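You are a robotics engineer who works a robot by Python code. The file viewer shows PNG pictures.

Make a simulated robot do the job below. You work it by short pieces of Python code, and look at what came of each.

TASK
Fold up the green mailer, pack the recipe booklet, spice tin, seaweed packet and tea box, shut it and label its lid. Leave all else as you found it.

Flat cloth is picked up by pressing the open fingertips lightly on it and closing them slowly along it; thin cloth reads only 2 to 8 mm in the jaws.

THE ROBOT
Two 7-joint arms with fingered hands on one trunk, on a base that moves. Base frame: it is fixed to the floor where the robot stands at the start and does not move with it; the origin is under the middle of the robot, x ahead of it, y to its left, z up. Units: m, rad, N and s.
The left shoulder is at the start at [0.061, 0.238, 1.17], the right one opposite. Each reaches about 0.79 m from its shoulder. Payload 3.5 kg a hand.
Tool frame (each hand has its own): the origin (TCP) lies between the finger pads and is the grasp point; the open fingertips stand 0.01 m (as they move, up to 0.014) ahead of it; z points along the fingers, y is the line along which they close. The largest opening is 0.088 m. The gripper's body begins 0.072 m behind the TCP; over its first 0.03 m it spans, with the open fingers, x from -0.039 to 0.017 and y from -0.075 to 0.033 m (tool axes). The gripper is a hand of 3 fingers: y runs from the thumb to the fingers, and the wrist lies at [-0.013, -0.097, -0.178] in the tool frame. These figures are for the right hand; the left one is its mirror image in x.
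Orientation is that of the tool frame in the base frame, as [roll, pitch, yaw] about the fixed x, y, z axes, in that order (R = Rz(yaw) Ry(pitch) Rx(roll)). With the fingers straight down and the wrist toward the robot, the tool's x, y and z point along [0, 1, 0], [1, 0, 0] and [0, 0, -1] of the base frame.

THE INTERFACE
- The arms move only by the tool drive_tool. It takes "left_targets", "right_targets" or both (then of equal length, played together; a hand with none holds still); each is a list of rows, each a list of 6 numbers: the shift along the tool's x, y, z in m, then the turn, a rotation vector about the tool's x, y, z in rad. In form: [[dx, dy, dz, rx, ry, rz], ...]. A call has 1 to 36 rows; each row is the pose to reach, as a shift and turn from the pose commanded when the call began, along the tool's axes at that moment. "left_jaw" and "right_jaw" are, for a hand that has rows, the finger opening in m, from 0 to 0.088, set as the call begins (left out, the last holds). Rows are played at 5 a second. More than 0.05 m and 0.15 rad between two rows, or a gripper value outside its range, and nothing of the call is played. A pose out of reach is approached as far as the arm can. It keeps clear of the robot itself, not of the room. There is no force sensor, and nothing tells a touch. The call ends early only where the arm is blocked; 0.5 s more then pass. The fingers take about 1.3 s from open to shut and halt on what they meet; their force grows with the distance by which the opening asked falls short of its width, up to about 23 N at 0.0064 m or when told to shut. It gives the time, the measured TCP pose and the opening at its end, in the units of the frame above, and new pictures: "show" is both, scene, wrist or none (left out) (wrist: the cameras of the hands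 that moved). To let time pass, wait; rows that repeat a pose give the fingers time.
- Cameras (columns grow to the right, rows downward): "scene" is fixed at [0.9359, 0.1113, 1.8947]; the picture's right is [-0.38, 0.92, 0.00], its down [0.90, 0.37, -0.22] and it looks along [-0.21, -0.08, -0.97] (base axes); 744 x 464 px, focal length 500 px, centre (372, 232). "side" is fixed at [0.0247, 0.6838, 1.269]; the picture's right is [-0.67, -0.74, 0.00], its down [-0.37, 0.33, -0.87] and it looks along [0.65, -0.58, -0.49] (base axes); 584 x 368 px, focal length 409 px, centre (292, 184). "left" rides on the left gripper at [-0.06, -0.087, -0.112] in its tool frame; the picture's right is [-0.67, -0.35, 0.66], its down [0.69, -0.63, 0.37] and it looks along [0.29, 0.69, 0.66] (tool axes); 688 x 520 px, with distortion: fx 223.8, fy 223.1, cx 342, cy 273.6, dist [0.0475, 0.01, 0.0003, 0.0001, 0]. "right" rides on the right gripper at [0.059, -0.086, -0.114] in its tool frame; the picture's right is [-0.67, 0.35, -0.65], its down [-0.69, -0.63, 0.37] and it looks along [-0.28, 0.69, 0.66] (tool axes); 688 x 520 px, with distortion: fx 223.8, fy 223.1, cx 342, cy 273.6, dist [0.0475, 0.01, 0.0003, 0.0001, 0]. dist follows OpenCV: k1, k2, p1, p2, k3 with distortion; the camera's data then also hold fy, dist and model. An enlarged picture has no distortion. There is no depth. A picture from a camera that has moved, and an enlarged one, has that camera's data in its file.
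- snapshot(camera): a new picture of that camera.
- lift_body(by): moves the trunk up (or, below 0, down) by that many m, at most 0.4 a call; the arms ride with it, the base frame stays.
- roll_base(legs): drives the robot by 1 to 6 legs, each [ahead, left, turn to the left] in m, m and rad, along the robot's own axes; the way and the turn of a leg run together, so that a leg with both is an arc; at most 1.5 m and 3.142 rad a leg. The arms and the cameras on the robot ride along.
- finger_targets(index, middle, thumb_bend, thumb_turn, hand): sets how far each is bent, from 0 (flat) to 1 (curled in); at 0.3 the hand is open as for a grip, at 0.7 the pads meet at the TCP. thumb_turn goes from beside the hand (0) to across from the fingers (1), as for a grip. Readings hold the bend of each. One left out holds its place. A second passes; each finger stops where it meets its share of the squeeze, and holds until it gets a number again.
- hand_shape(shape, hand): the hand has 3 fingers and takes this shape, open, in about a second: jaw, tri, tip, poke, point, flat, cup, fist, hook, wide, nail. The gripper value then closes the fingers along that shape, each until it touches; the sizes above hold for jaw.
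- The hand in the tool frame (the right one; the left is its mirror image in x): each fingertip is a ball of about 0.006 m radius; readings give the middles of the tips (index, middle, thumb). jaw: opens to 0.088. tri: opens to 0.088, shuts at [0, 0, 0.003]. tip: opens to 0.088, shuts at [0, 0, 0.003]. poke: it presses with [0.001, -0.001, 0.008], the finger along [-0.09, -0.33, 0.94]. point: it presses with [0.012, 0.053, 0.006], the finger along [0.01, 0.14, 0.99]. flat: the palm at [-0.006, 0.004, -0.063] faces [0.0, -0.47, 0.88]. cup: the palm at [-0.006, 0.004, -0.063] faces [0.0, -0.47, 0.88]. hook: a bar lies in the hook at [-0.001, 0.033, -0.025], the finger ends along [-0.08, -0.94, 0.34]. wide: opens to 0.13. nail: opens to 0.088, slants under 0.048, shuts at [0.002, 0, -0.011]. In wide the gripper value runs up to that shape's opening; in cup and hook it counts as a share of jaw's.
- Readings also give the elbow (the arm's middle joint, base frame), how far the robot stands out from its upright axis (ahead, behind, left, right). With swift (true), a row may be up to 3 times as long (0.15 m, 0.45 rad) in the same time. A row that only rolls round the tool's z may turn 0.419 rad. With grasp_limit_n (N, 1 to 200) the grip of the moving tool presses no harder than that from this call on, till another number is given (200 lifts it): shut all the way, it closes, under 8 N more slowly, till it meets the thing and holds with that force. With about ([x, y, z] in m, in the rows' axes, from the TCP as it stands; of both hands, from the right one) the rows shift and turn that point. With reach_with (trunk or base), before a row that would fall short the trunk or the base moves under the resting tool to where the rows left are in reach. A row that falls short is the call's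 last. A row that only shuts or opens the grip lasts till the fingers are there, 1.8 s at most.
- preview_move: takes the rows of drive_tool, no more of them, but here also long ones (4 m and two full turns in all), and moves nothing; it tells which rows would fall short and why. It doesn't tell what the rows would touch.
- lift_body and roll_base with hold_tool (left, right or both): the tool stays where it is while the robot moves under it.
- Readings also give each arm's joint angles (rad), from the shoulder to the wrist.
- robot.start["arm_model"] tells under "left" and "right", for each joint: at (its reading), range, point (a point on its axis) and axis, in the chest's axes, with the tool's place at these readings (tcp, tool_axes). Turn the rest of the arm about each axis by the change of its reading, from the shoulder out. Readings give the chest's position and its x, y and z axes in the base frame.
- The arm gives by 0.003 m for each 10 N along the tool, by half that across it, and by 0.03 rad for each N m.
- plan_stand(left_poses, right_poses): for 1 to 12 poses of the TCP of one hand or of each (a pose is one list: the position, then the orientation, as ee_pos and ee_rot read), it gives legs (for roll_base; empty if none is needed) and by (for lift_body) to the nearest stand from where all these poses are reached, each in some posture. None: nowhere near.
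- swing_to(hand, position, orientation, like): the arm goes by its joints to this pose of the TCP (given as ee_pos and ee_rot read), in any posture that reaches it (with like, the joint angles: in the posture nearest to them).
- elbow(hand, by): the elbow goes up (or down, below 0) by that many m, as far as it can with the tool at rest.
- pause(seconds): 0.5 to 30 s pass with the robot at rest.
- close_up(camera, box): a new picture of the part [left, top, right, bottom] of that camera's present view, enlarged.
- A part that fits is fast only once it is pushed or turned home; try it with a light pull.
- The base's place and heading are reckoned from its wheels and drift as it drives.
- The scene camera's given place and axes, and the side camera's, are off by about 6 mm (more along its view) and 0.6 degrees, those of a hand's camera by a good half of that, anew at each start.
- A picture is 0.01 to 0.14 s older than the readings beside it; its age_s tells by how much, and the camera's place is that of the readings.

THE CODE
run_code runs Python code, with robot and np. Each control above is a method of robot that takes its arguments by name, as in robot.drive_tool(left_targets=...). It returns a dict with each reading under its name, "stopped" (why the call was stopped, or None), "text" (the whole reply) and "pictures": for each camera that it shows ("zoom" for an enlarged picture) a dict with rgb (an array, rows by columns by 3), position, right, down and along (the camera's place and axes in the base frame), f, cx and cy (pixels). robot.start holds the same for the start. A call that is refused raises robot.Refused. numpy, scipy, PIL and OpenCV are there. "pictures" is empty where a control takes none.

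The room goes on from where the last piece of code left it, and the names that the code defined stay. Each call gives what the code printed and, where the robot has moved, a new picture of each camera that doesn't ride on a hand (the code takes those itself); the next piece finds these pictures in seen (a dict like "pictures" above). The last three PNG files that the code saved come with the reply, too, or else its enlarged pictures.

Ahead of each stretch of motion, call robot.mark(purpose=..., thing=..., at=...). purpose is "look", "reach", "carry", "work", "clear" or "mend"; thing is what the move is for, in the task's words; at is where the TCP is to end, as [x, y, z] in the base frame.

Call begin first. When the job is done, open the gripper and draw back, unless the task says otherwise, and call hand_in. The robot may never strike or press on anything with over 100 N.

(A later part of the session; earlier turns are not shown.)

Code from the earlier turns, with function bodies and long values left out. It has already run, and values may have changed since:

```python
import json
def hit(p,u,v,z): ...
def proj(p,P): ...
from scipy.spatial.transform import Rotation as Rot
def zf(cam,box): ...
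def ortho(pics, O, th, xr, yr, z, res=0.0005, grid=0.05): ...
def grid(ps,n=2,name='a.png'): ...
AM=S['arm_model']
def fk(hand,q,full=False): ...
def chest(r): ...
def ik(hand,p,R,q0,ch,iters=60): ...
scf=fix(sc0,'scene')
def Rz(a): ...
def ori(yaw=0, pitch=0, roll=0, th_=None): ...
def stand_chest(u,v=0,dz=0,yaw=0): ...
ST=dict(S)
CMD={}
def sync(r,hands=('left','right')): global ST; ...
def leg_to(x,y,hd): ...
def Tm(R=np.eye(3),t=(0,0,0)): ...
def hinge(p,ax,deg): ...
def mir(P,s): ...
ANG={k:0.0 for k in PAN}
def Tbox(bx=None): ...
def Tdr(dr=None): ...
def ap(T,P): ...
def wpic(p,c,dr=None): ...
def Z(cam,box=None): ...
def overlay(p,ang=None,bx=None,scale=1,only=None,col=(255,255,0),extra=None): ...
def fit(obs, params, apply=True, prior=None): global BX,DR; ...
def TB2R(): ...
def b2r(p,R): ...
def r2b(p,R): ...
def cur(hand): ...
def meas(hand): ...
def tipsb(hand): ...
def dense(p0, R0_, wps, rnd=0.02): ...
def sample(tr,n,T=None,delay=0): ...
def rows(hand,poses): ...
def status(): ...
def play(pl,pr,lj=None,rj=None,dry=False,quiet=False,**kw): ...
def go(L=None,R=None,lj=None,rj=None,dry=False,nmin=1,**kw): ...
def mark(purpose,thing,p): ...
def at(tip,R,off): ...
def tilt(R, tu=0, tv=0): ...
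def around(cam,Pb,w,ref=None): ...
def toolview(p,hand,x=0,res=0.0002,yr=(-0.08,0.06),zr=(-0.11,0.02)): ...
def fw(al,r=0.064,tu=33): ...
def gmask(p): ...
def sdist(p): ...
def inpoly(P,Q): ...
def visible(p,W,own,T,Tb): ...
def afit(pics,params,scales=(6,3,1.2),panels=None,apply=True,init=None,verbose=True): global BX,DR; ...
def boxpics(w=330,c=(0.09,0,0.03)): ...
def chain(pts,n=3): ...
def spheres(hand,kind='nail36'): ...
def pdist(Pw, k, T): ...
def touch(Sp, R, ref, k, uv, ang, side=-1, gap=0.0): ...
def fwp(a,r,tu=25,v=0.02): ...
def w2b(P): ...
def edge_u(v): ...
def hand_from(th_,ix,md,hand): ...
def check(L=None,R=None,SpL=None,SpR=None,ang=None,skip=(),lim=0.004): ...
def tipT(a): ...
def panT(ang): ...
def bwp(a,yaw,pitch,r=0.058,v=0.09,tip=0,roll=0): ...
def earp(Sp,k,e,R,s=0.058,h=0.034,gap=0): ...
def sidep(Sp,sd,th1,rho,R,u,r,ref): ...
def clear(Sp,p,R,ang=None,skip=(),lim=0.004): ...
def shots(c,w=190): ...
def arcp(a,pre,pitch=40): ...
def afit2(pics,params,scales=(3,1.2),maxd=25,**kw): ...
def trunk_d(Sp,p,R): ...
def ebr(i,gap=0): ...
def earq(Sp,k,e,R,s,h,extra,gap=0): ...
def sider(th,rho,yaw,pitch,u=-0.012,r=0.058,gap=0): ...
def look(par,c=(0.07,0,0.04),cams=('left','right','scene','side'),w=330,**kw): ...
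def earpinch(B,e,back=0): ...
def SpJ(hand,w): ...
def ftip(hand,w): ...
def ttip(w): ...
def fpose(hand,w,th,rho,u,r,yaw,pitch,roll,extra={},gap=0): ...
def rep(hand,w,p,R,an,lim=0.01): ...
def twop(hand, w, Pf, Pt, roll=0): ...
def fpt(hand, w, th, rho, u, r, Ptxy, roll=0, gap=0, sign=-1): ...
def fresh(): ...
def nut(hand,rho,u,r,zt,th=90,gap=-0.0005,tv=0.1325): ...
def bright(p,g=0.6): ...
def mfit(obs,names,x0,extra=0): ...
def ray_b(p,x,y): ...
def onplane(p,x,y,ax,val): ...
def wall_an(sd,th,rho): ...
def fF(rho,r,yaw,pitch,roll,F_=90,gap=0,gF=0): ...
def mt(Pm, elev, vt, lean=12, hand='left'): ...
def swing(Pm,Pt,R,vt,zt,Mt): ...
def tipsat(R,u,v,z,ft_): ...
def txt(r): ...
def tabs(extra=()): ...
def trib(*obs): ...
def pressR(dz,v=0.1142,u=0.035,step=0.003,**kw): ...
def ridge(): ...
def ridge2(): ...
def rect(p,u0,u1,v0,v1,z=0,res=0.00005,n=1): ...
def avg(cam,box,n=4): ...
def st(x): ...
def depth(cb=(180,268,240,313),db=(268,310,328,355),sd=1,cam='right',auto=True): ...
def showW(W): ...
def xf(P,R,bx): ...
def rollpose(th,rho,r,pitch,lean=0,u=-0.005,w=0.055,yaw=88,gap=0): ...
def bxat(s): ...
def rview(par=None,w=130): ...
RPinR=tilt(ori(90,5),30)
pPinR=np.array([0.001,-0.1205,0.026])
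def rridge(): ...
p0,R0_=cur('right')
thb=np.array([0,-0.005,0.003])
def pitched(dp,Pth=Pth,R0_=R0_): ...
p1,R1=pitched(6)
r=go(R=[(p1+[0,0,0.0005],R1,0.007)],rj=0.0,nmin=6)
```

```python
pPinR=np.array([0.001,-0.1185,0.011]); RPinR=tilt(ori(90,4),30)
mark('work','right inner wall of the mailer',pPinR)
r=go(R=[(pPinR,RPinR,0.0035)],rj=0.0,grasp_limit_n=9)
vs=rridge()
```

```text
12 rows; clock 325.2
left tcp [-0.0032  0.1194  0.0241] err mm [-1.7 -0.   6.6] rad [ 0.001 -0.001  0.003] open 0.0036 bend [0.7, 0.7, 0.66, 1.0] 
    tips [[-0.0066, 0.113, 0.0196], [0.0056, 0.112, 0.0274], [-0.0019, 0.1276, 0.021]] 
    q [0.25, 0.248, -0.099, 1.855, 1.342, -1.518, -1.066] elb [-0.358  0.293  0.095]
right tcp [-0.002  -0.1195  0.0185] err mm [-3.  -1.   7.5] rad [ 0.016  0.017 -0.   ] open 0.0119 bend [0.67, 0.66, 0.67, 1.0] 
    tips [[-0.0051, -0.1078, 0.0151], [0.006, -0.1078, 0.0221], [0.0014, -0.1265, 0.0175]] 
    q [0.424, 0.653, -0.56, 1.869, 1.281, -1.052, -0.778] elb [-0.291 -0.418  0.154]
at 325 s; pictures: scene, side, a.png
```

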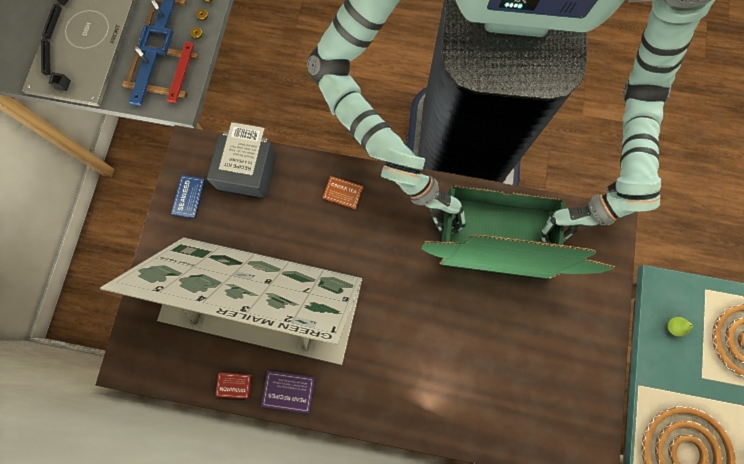

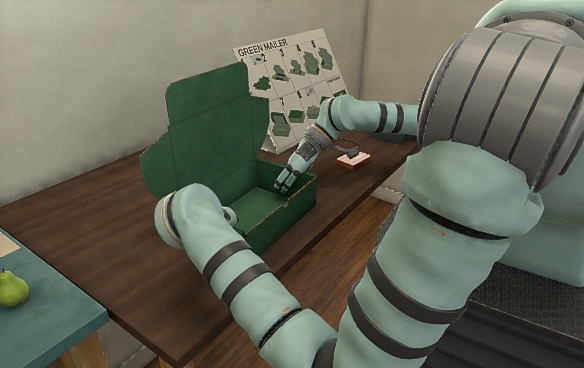

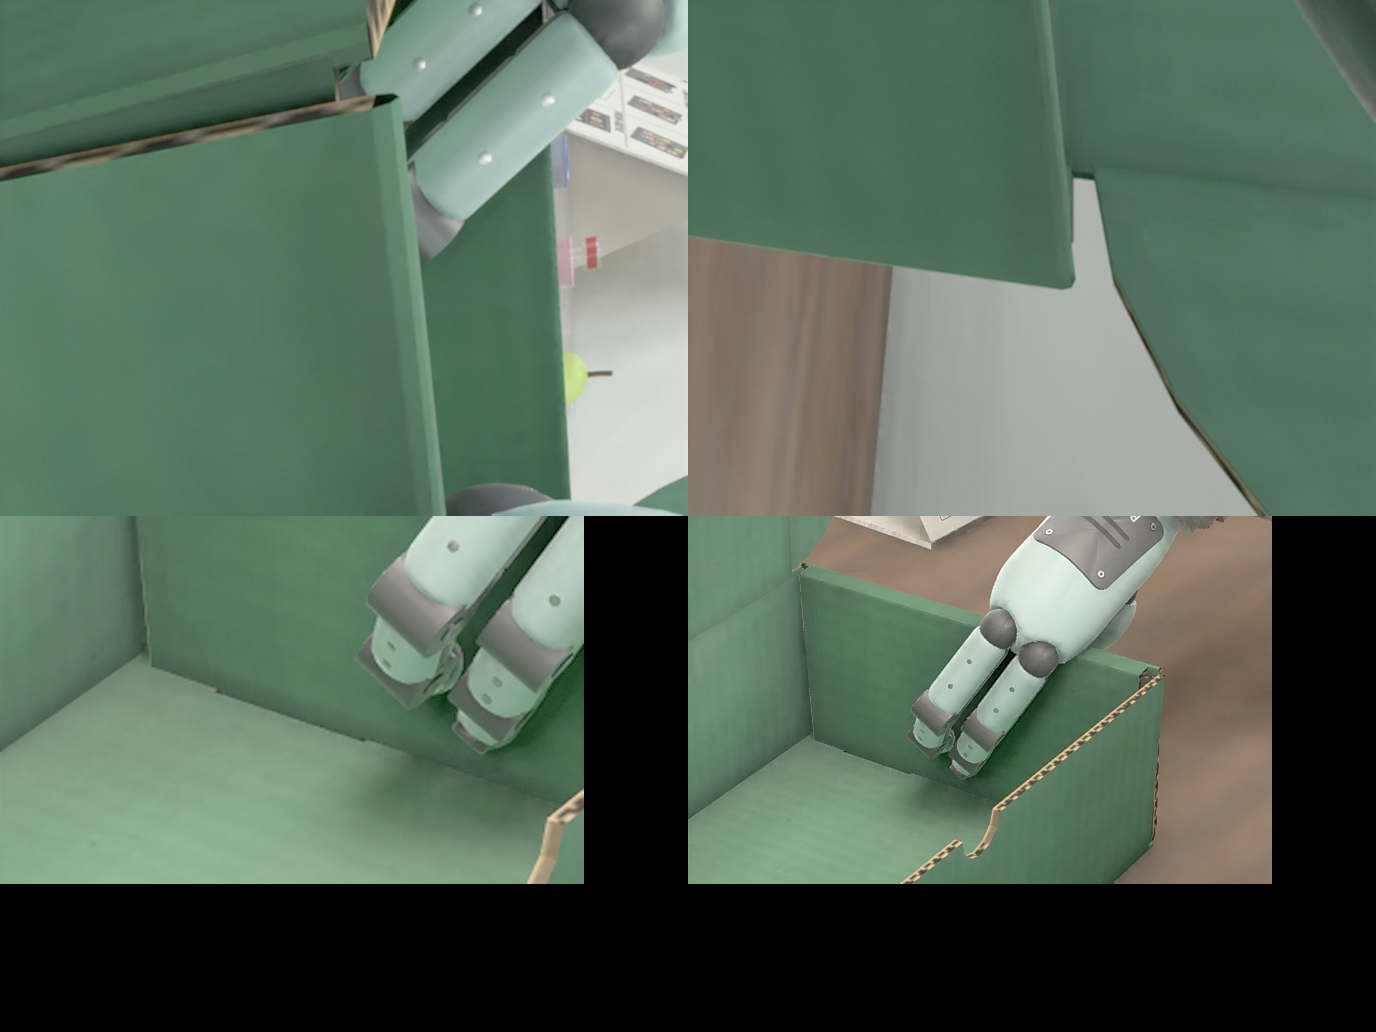

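```python
ANG.update(sR=90,iR=90)
def lridge():
    a=around('left',np.array([-0.076,0.123,0.072]),90); b=around('left',np.array([0.076,0.123,0.072]),90); c=around('scene',np.array([-0.04,0.115,0.0]),50); d=around('right',np.array([-0.076,-0.12,0.072]),90)
    grid([bright(a,.55),bright(b,.55),bright(c,.5),bright(d,.55)],2,'a.png'); return a,b,c,d
vs=lridge(); print(ap(np.linalg.inv(Tbox()),vs[0]['position']),ap(np.linalg.inv(Tbox()),vs[3]['position']))
```

```text
[-0.1087  0.2091  0.0833] [-0.1078 -0.2139  0.0853]
at 325 s; pictures: a.png
```

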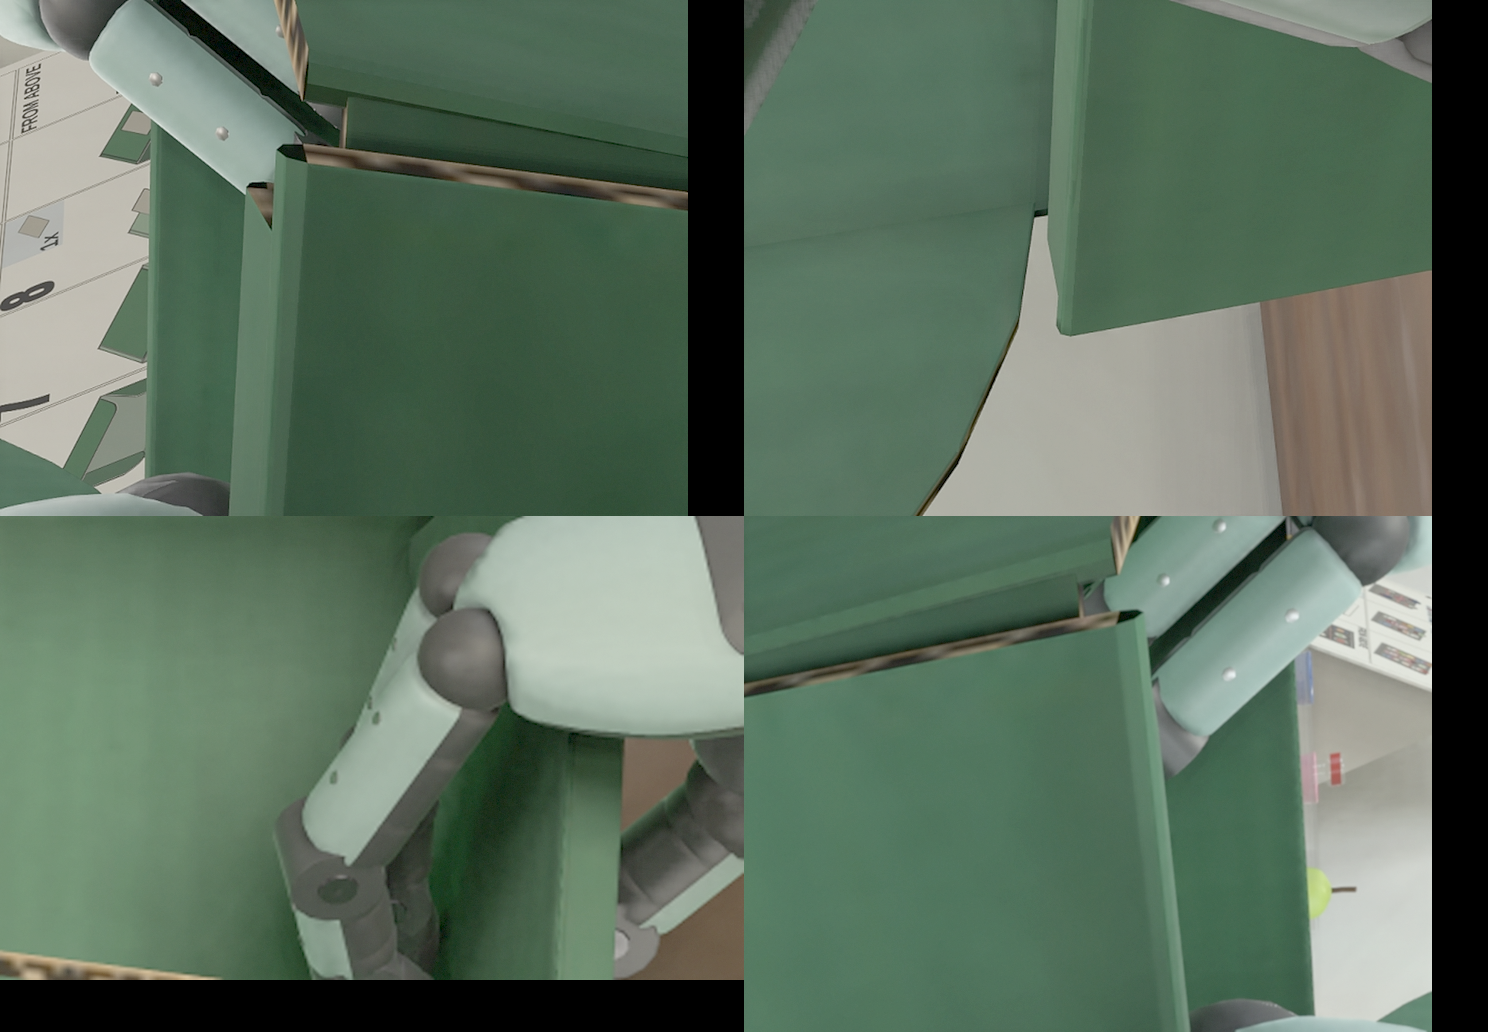

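```python
pl0,Rl0=cur('left'); pp=np.array([pl0[0],pl0[1]-0.001,0.0105])
mark('work','left inner wall of the mailer',pp)
r=go(L=[(pp,Rl0,0.0025)],lj=0.0,grasp_limit_n=5)
vs=lridge()
```

```text
3 rows; clock 326.2
left tcp [-0.0052  0.1203  0.022 ] err mm [-3.7  1.9 11.5] rad [-0.002  0.008  0.006] open 0.0047 bend [0.7, 0.7, 0.66, 1.0] 
    tips [[-0.0086, 0.114, 0.0176], [0.0048, 0.1135, 0.0261], [-0.0006, 0.1324, 0.0198]] 
    q [0.251, 0.248, -0.103, 1.845, 1.344, -1.517, -1.059] elb [-0.356  0.286  0.095]
right tcp [-0.0024 -0.1196  0.0183] err mm [-3.4 -1.1  7.3] rad [ 0.013  0.014 -0.003] open 0.0119 bend [0.67, 0.66, 0.67, 1.0] 
    tips [[-0.0053, -0.1079, 0.0149], [0.0057, -0.1078, 0.0218], [0.0011, -0.1265, 0.0174]] 
    q [0.426, 0.649, -0.562, 1.868, 1.274, -1.054, -0.775] elb [-0.289 -0.416  0.154]
at 326 s; pictures: scene, side, a.png
```

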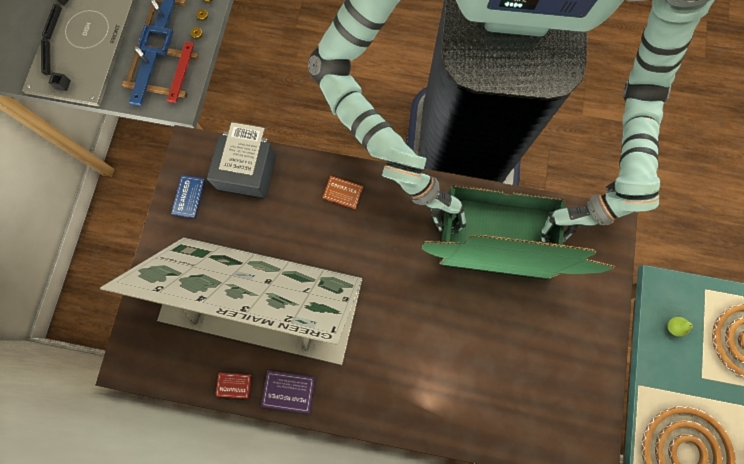

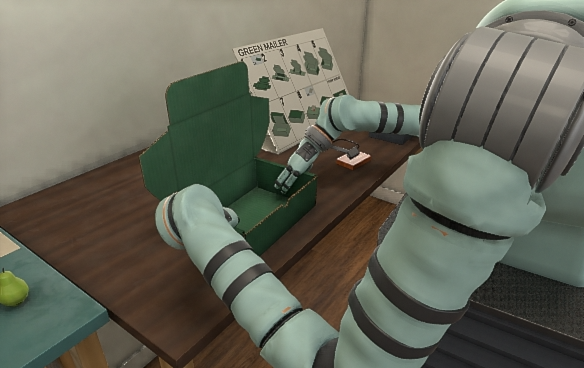

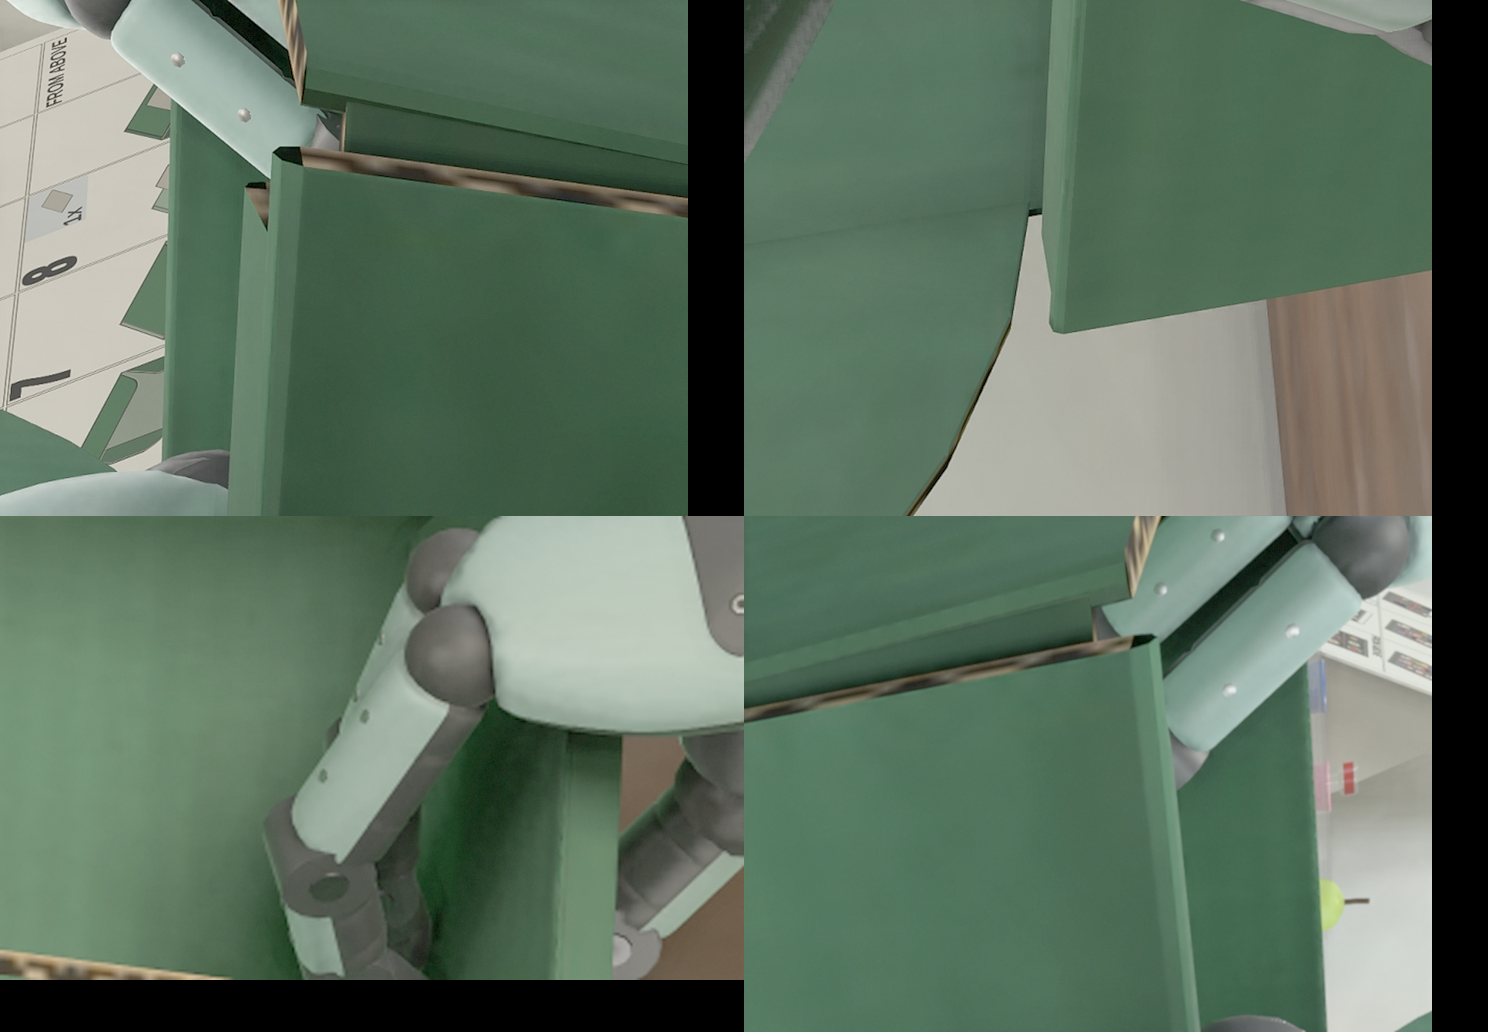

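```python
pl0,Rl0=cur('left')
r=go(L=[(pl0+[0,-0.001,0],Rl0,0.0025)],lj=0.022,nmin=3,grasp_limit_n=200)
vs=lridge()
```

```text
3 rows; clock 327.7
left tcp [-0.0049  0.118   0.0192] err mm [-3.3  0.6  8.7] rad [-0.001  0.02   0.002] open 0.0238 bend [0.61, 0.6, 0.59, 1.0] 
    tips [[-0.0075, 0.1018, 0.016], [0.006, 0.101, 0.0235], [-0.0036, 0.136, 0.0163]] 
    q [0.255, 0.246, -0.108, 1.838, 1.346, -1.52, -1.054] elb [-0.351  0.285  0.095]
right tcp [-0.0033 -0.1186  0.0196] err mm [-4.3 -0.1  8.6] rad [ 0.011  0.015 -0.005] open 0.0118 bend [0.67, 0.66, 0.67, 1.0] 
    tips [[-0.0063, -0.1069, 0.0162], [0.0047, -0.1068, 0.0231], [0.0001, -0.1255, 0.0187]] 
    q [0.426, 0.648, -0.564, 1.869, 1.267, -1.058, -0.766] elb [-0.292 -0.414  0.156]
at 328 s; pictures: scene, side, a.png
```

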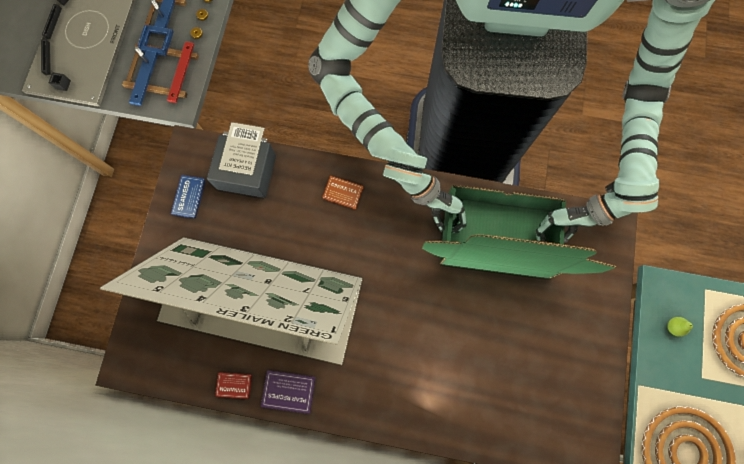

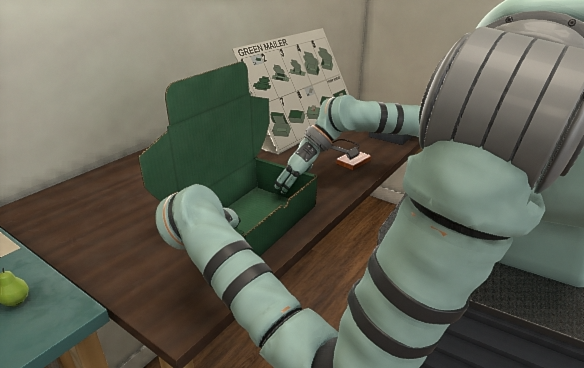

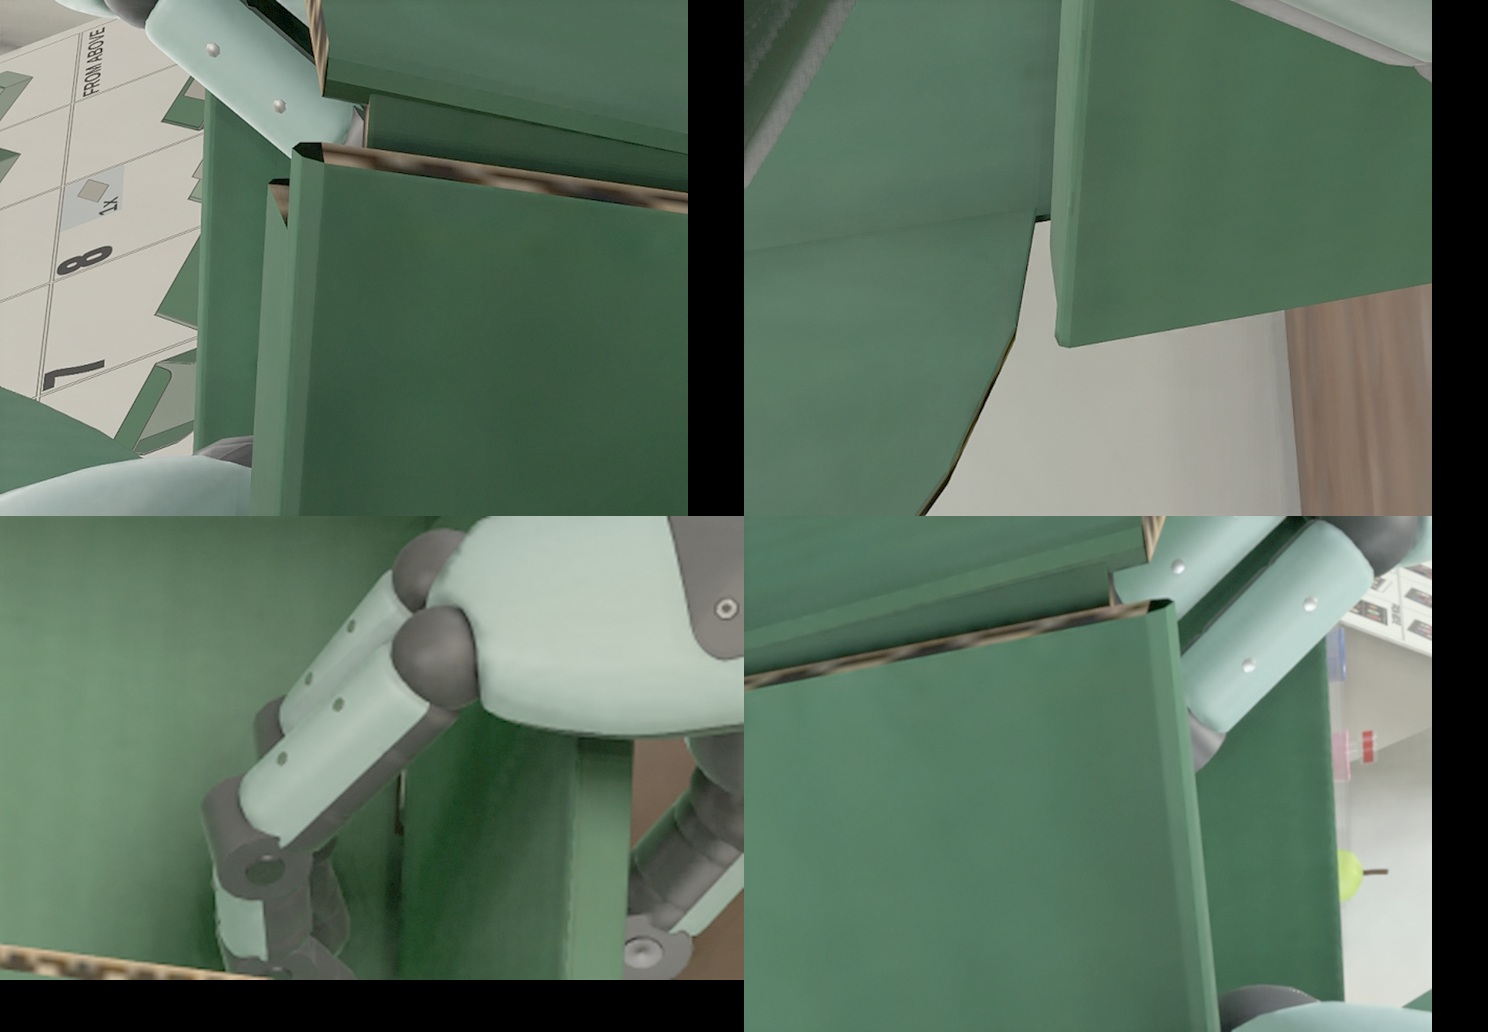

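```python
pl0,Rl0=cur('left')
def ltab(name='b.png'):
    p=avg('scene',[int(x) for x in (lambda q:(q[0]-16,q[1]-10,q[0]+16,q[1]+10))(proj(scf,ap(Tbox(),np.array([[-0.036,0.117,0]])))[0])],3)
    return st(p['rgb'])
t0=ltab()
r=go(L=[(np.array([pl0[0],pl0[1]+0.001,0.024]),Rl0,0.006)])
t1=ltab(); a=around('left',np.array([-0.076,0.123,0.072]),90)
grid([t0,t1,bright(a,.55)],2,'a.png')
```

```text
3 rows; clock 329.4
left tcp [-0.0019  0.1192  0.0257] err mm [-0.4  0.8  1.7] rad [-0.001 -0.001 -0.001] open 0.0241 bend [0.61, 0.6, 0.58, 1.0] 
    tips [[-0.0058, 0.1022, 0.0222], [0.0088, 0.1022, 0.0302], [-0.0005, 0.1373, 0.0228]] 
    q [0.255, 0.253, -0.106, 1.855, 1.344, -1.515, -1.058] elb [-0.355  0.29   0.093]
right tcp [-0.0023 -0.1168  0.0195] err mm [-3.3  1.7  8.5] rad [ 0.006  0.014 -0.006] open 0.0118 bend [0.67, 0.66, 0.67, 1.0] 
    tips [[-0.0052, -0.1051, 0.016], [0.0058, -0.105, 0.023], [0.0006, -0.1237, 0.0177]] 
    q [0.424, 0.648, -0.564, 1.874, 1.264, -1.059, -0.763] elb [-0.292 -0.414  0.156]
at 329 s; pictures: scene, side, a.png
```

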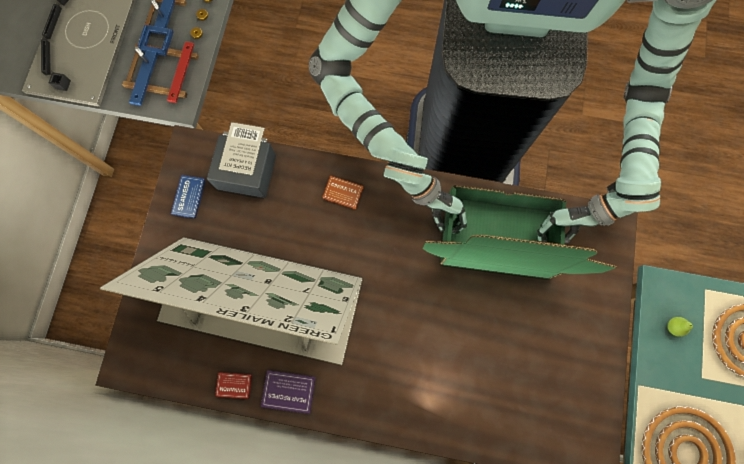

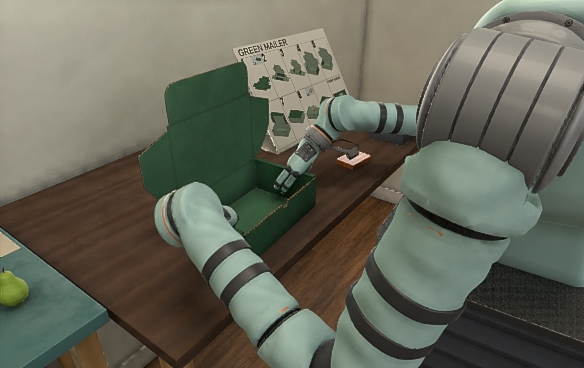

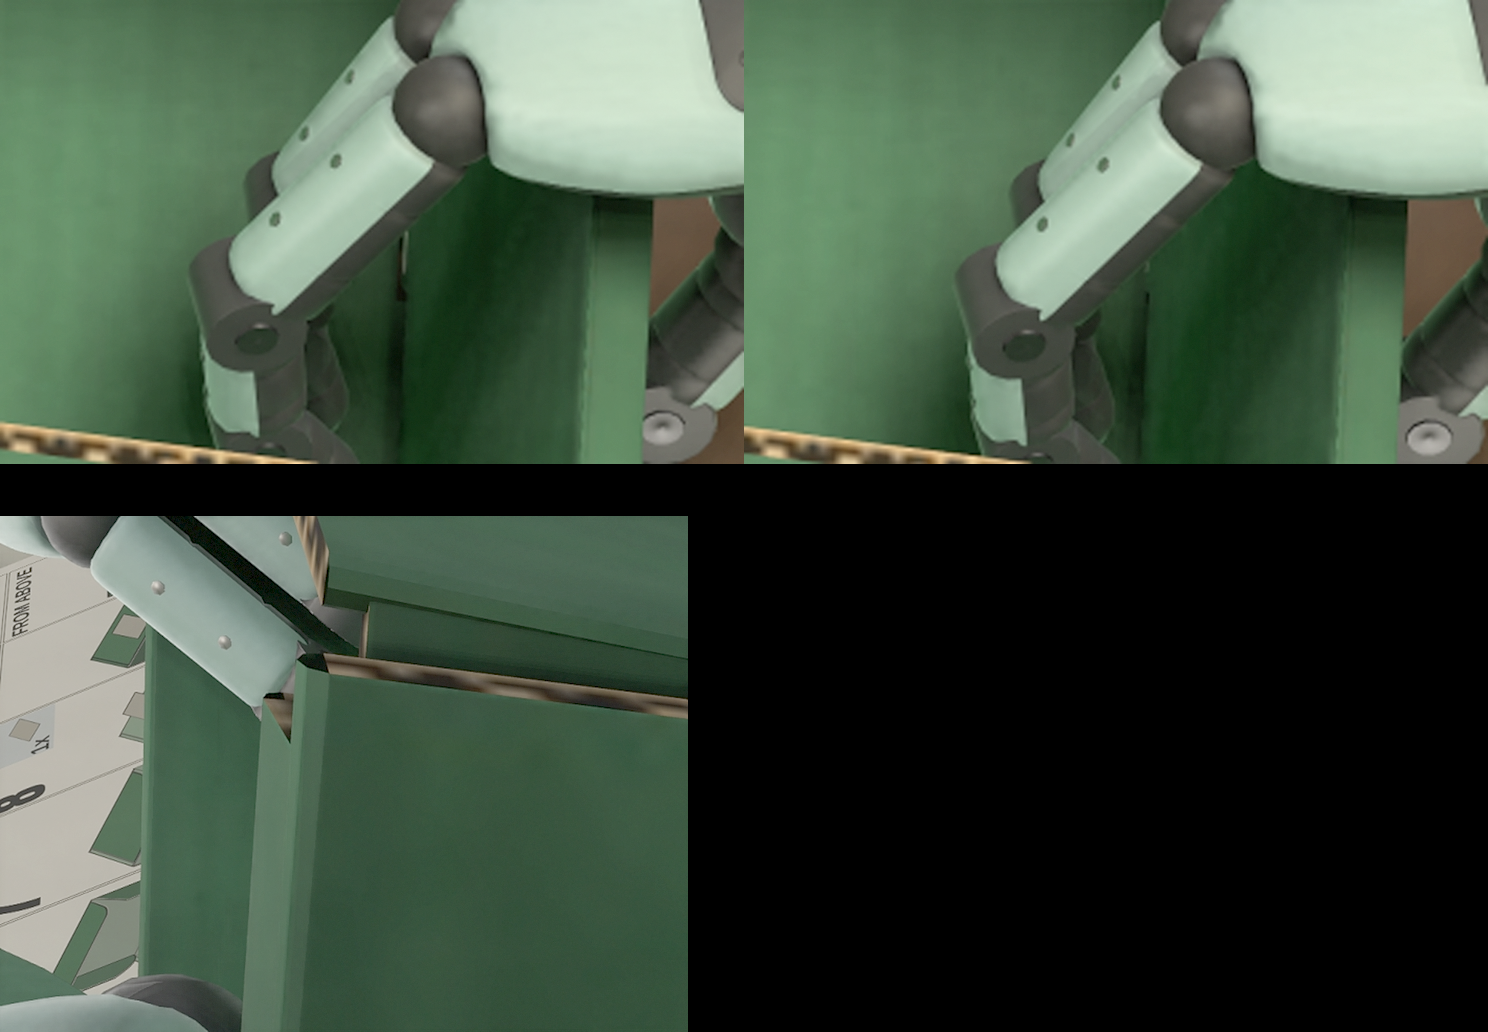

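```python
r=go(L=[(np.array([pl0[0]+0.002,pl0[1]+0.001,0.009]),Rl0,0.004)])
t1=ltab(); a=around('left',np.array([-0.076,0.123,0.072]),90)
grid([t1,bright(a,.55)],2,'a.png')
```

```text
4 rows; clock 330.6
left tcp [-0.0022  0.1174  0.018 ] err mm [-2.7 -1.   9. ] rad [0.    0.022 0.005] open 0.0241 bend [0.61, 0.6, 0.58, 1.0] 
    tips [[-0.0061, 0.1004, 0.0146], [0.0087, 0.1004, 0.0223], [-0.001, 0.1355, 0.0151]] 
    q [0.262, 0.253, -0.113, 1.826, 1.344, -1.51, -1.056] elb [-0.351  0.288  0.096]
right tcp [-0.0027 -0.1172  0.0194] err mm [-3.7  1.3  8.4] rad [ 0.009  0.014 -0.005] open 0.0118 bend [0.67, 0.66, 0.67, 1.0] 
    tips [[-0.0057, -0.1055, 0.0159], [0.0053, -0.1054, 0.0229], [0.0002, -0.1242, 0.0199]] 
    q [0.428, 0.644, -0.564, 1.868, 1.264, -1.058, -0.764] elb [-0.287 -0.415  0.152]
at 331 s; pictures: scene, side, a.png
```

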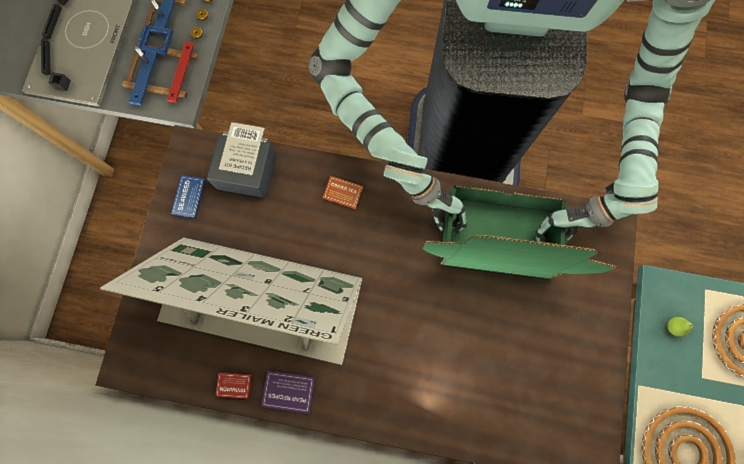

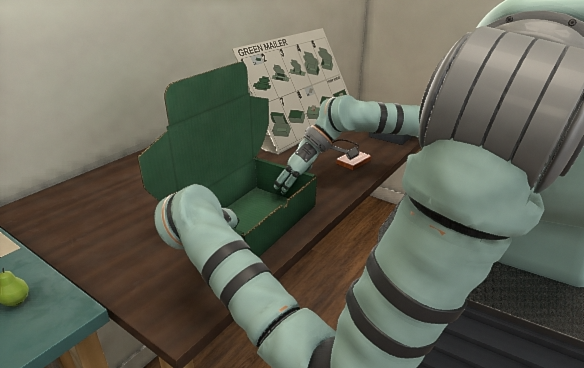

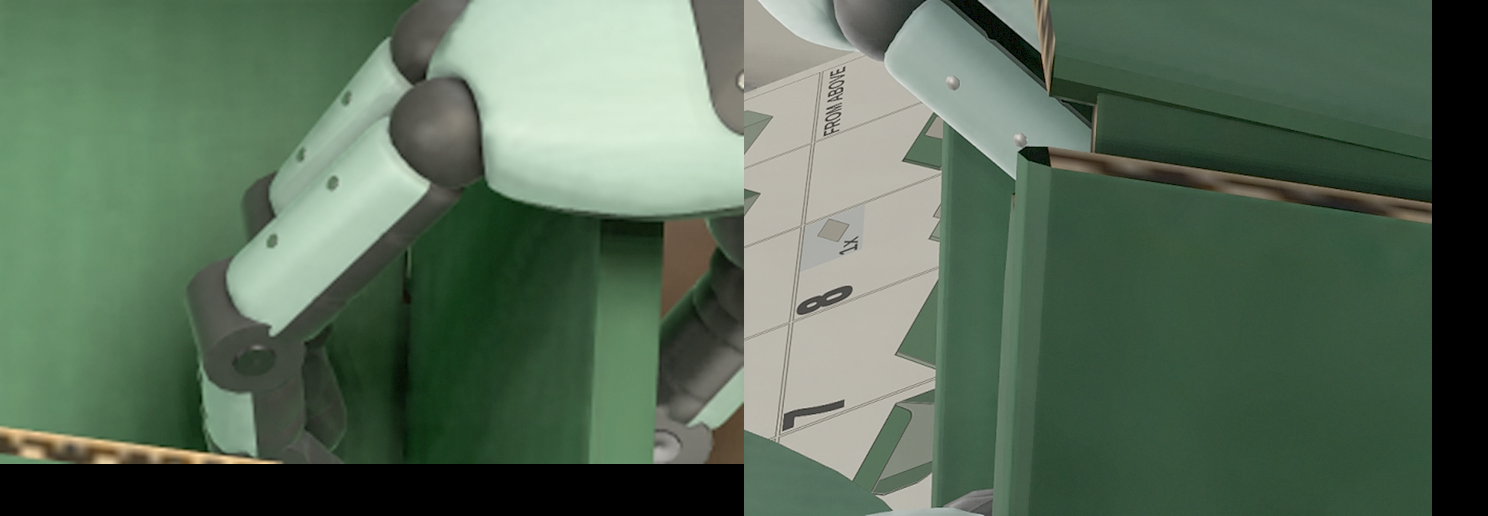

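```python
ANG.update(sL=90,iL=90)
z1=Z('scene',(200,340,330,425)); z2=Z('scene',(140,290,380,420)); z3=Z('scene',(150,110,290,230))
grid([z1,z2,z3],2,'a.png')
print(json.dumps(AM['left'])[:1500])
```

```text
{"at": [0.89588, -0.2152, 0.20054, 1.88338, 0.625, -2.4658, 0.89989], "range": [[-1.15192, 2.96706], [-0.40143, 2.56563], [-2.56563, 2.56563], [0.03491, 2.51327], [-2.86234, 2.86234], [-2.86234, 2.86234], [-3.00197, 3.00197]], "point": [[0.0366, 0.1739, 0.0008], [0.0521, 0.2391, 0.0079], [0.1137, 0.211, -0.052], [0.2771, 0.1443, -0.1708], [0.3425, 0.1405, -0.1007], [0.4289, 0.1513, 0.0731], [0.4671, 0.1513, 0.0335]], "axis": [[0.0008, -0.9556, -0.2948], [0.6228, -0.2302, 0.7478], [-0.6812, 0.3106, 0.6629], [-0.2531, -0.9496, 0.1848], [-0.4442, -0.0557, -0.8942], [-0.8353, -0.5385, -0.1109], [-0.6946, 0.0004, 0.7194]], "slides": [false, false, false, false, false, false, false], "tcp": [0.5467, 0.1386, -0.0916], "tool_axes": [[-0.0001, 1.0, -0.0007], [0.9926, 0.0001, 0.1218], [0.1218, -0.0007, -0.9926]]}
at 331 s; pictures: a.png
```

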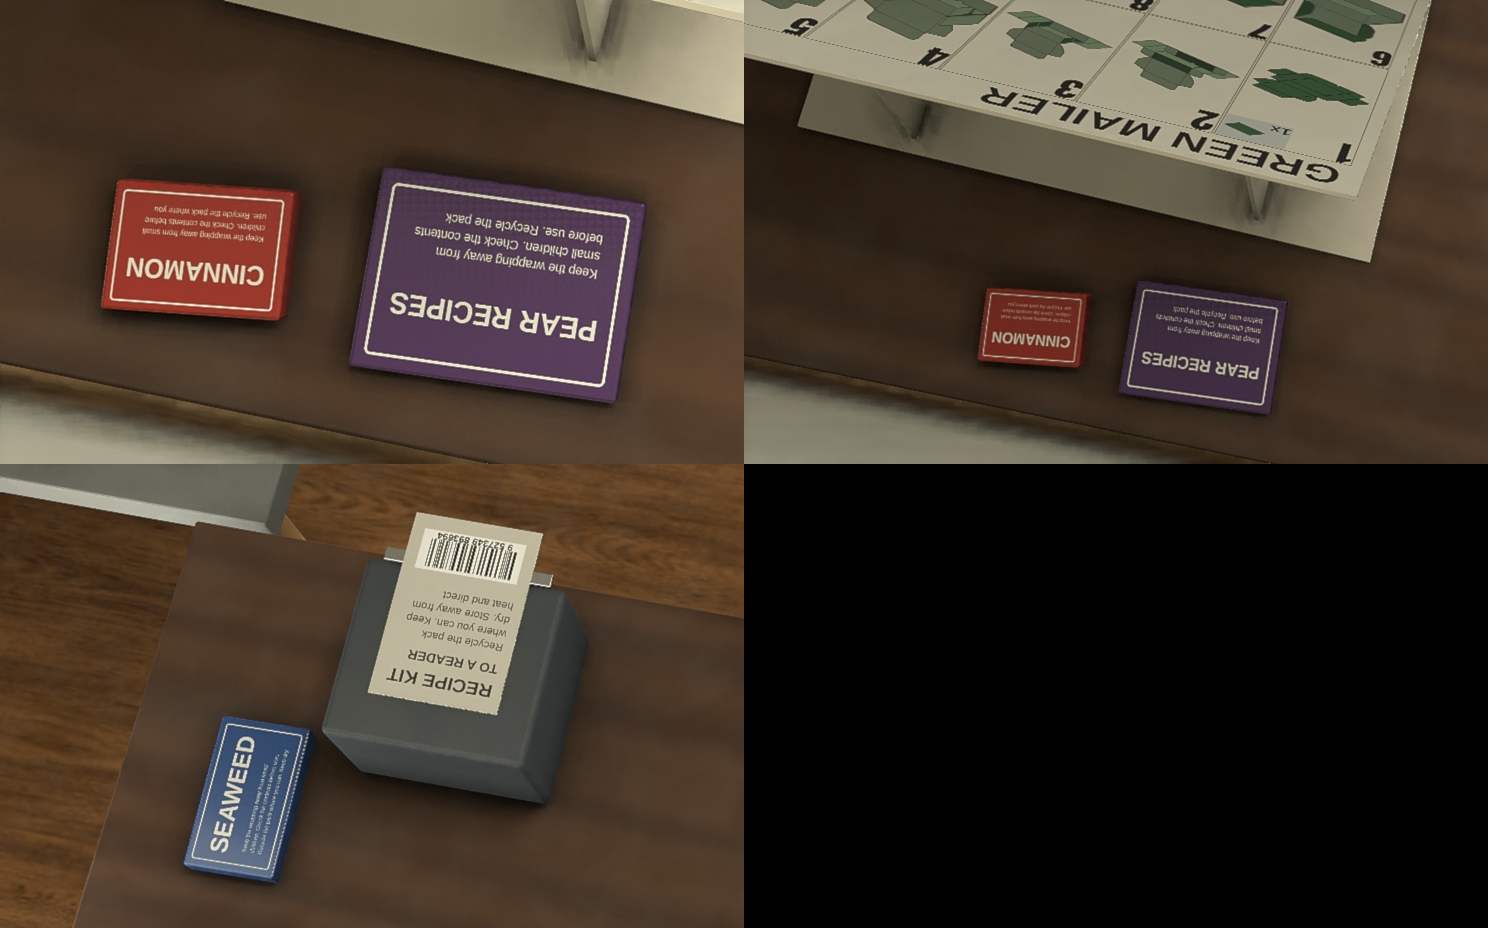

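```python
def item(p,pts,z):
    P=np.array([hit(p,x,y,z) for x,y in pts]); c=P.mean(0); e1=(P[1]-P[0]+P[2]-P[3])/2; e2=(P[3]-P[0]+P[2]-P[1])/2
    print(c.round(4),'len',np.linalg.norm(e1).round(4),np.linalg.norm(e2).round(4),'dir',np.degrees(np.arctan2(e1[1],e1[0])).round(1),np.degrees(np.arctan2(e2[1],e2[0])).round(1)); return c,P
TIN,_=item(z1,[(118,179),(293,191),(280,319),(101,306)],0.7947)
BOOK,_=item(z1,[(383,167),(645,204),(612,402),(349,364)],0.788)
SEA,_=item(z3,[(222,252),(311,265),(272,417),(184,402)],0.797)
print('strut feet',hit(z2,1260-744,220,0.785),hit(z2,915-744,138,0.785),'foot corners',hit(z2,1371-744,262,0.783),hit(z2,798-744,127,0.783))
print('disp base',hit(z3,362,307,0.7805),hit(z3,547,341,0.7805),hit(z3,588,178,0.7805),'top',hit(z3,322,266,0.853),hit(z3,520,298,0.853),hit(z3,560,128,0.853),hit(z3,370,97,0.853))
def w2r(p,R):  # world -> robot's reckoned frame
    T=np.linalg.inv(Tdr()); return ap(T,np.array(p,float)),T[:3,:3]@R
def eul(R): return Rot.from_matrix(R).as_euler('xyz').tolist()
def PS(p,R): p,R=w2r(p,R); return [float(x) for x in p]+eul(R)
for nm,c,yw in(('book',BOOK,-74),('tin',TIN,-71)):
    for tu in(0,25):
        R_=Rz(np.radians(yw+90))@tilt(ori(-90,0),tu)
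        try: r_=robot.plan_stand(left_poses=[PS([c[0],c[1],0.79],R_)]); print(nm,tu,r_['text'][:300])
        except Exception as e: print(e)
```

```text
[ 1.1233 -0.1321  0.7947] len 0.0695 0.0477 dir 108.9 19.3
[ 1.0909 -0.0198  0.788 ] len 0.1041 0.0745 dir 105.1 14.8
[ 0.7868 -0.4151  0.797 ] len 0.0545 0.0955 dir 103.5 13.6
strut feet [ 0.9987 -0.0188  0.785 ] [ 1.042  -0.2687  0.785 ] foot corners [0.9947 0.0644 0.783 ] [ 1.0677 -0.3501  0.783 ]
disp base [ 0.7427 -0.3662  0.7805] [ 0.7187 -0.2528  0.7805] [ 0.614  -0.2747  0.7805] top [ 0.7419 -0.3673  0.853 ] [ 0.7155 -0.2543  0.853 ] [ 0.6129 -0.2778  0.853 ] [ 0.6382 -0.3888  0.853 ]
book 0 legs: [[0.15, -0.3, 0.0], [0.0, 0.0, -1.047]]
by: -0.1
book 25 legs: [[0.15, -0.375, 0.0], [0.0, 0.0, -0.524]]
by: -0.1
tin 0 legs: [[0.15, -0.45, 0.0], [0.0, 0.0, -1.047]]
by: -0.1
tin 25 legs: [[0.15, -0.45, 0.0], [0.0, 0.0, -0.524]]
by: -0.1
at 331 s; pictures: scene, side
```

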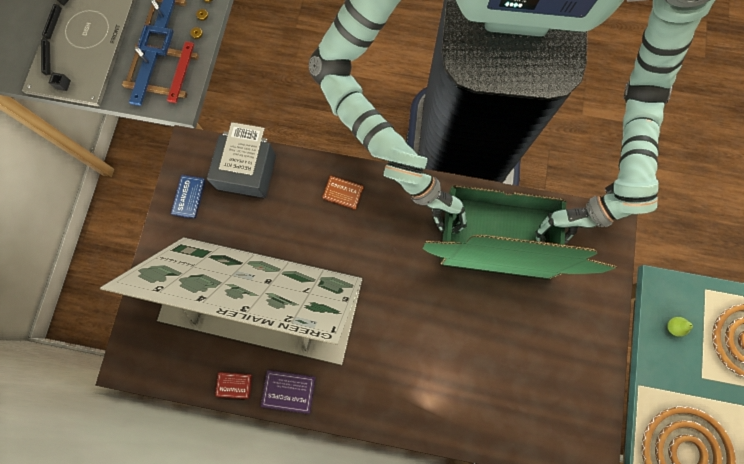

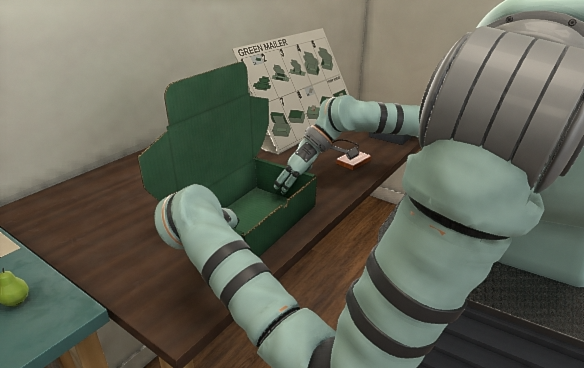

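```python
x0,y0,h0=ST['robot x, y, heading']
def rob(a,l,z): return np.array([x0,y0,0])+Rz(h0)@np.array([a,l,z])
def pv(p,R):
    P0,R0c=CMD['left']; d=R0c.T@(p-P0); rv=Rot.from_matrix(R0c.T@R).as_rotvec()
    return robot.preview_move(left_targets=[[*map(float,d),*map(float,rv)]])['text']
Rt=Rz(h0)@ori(0,45)
for a in(0.70,0.76,0.80,0.84,0.88,0.92,0.96,1.0,1.05):
    print(a,pv(rob(a,0.24,0.85),Rt).split('left fingertips')[0][-330:])
```

```text
0.7 every row is in reach

0.76 every row is in reach

0.8 left hand would fall short: row 1 (row 1: the arm is stretched; short by 0.019 m and 0.087 rad; the last pose is in reach with the trunk moved by -0.1 m; with reach_with the robot looks for a place from which the rows are in reach)

0.84 left hand would fall short: row 1 (row 1: the arm is stretched; short by 0.068 m and 0.262 rad; the last pose is in reach with the trunk moved by -0.15 m; with reach_with the robot looks for a place from which the rows are in reach)

0.88 left hand would fall short: row 1 (row 1: the arm is stretched; short by 0.117 m and 0.419 rad; the last pose is in reach with the trunk moved by -0.2 m; with reach_with the robot looks for a place from which the rows are in reach)

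0.92 left hand would fall short: row 1 (row 1: the arm is stretched; short by 0.165 m and 0.541 rad; the last pose is in reach with the trunk moved by -0.2 m; with reach_with the robot looks for a place from which the rows are in reach)

0.96 left hand would fall short: row 1 (row 1: the arm is stretched; short by 0.211 m and 0.663 rad; no clear posture reaches the last pose from here; it does with the base 0.1 m ahead and 0.0 to the left and the trunk moved by -0.15; with reach_with the robot looks for a place from which the rows are in reach)

1.0 left hand would fall short: row 1 (row 1: the arm is stretched; short by 0.258 m and 0.75 rad; no clear posture reaches the last pose from here; it does with the base 0.2 m ahead and 0.0 to the left and the trunk moved by -0.15; with reach_with the robot looks for a place from which the rows are in reach)

1.05 left hand would fall short: row 1 (row 1: the arm is stretched; short by 0.314 m and 0.838 rad; no clear posture reaches the last pose from here; it does with the base 0.2 m ahead and 0.0 to the left and the trunk moved by -0.15; with reach_with the robot looks for a place from which the rows are in reach)
at 331 s; pictures: scene, side
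```

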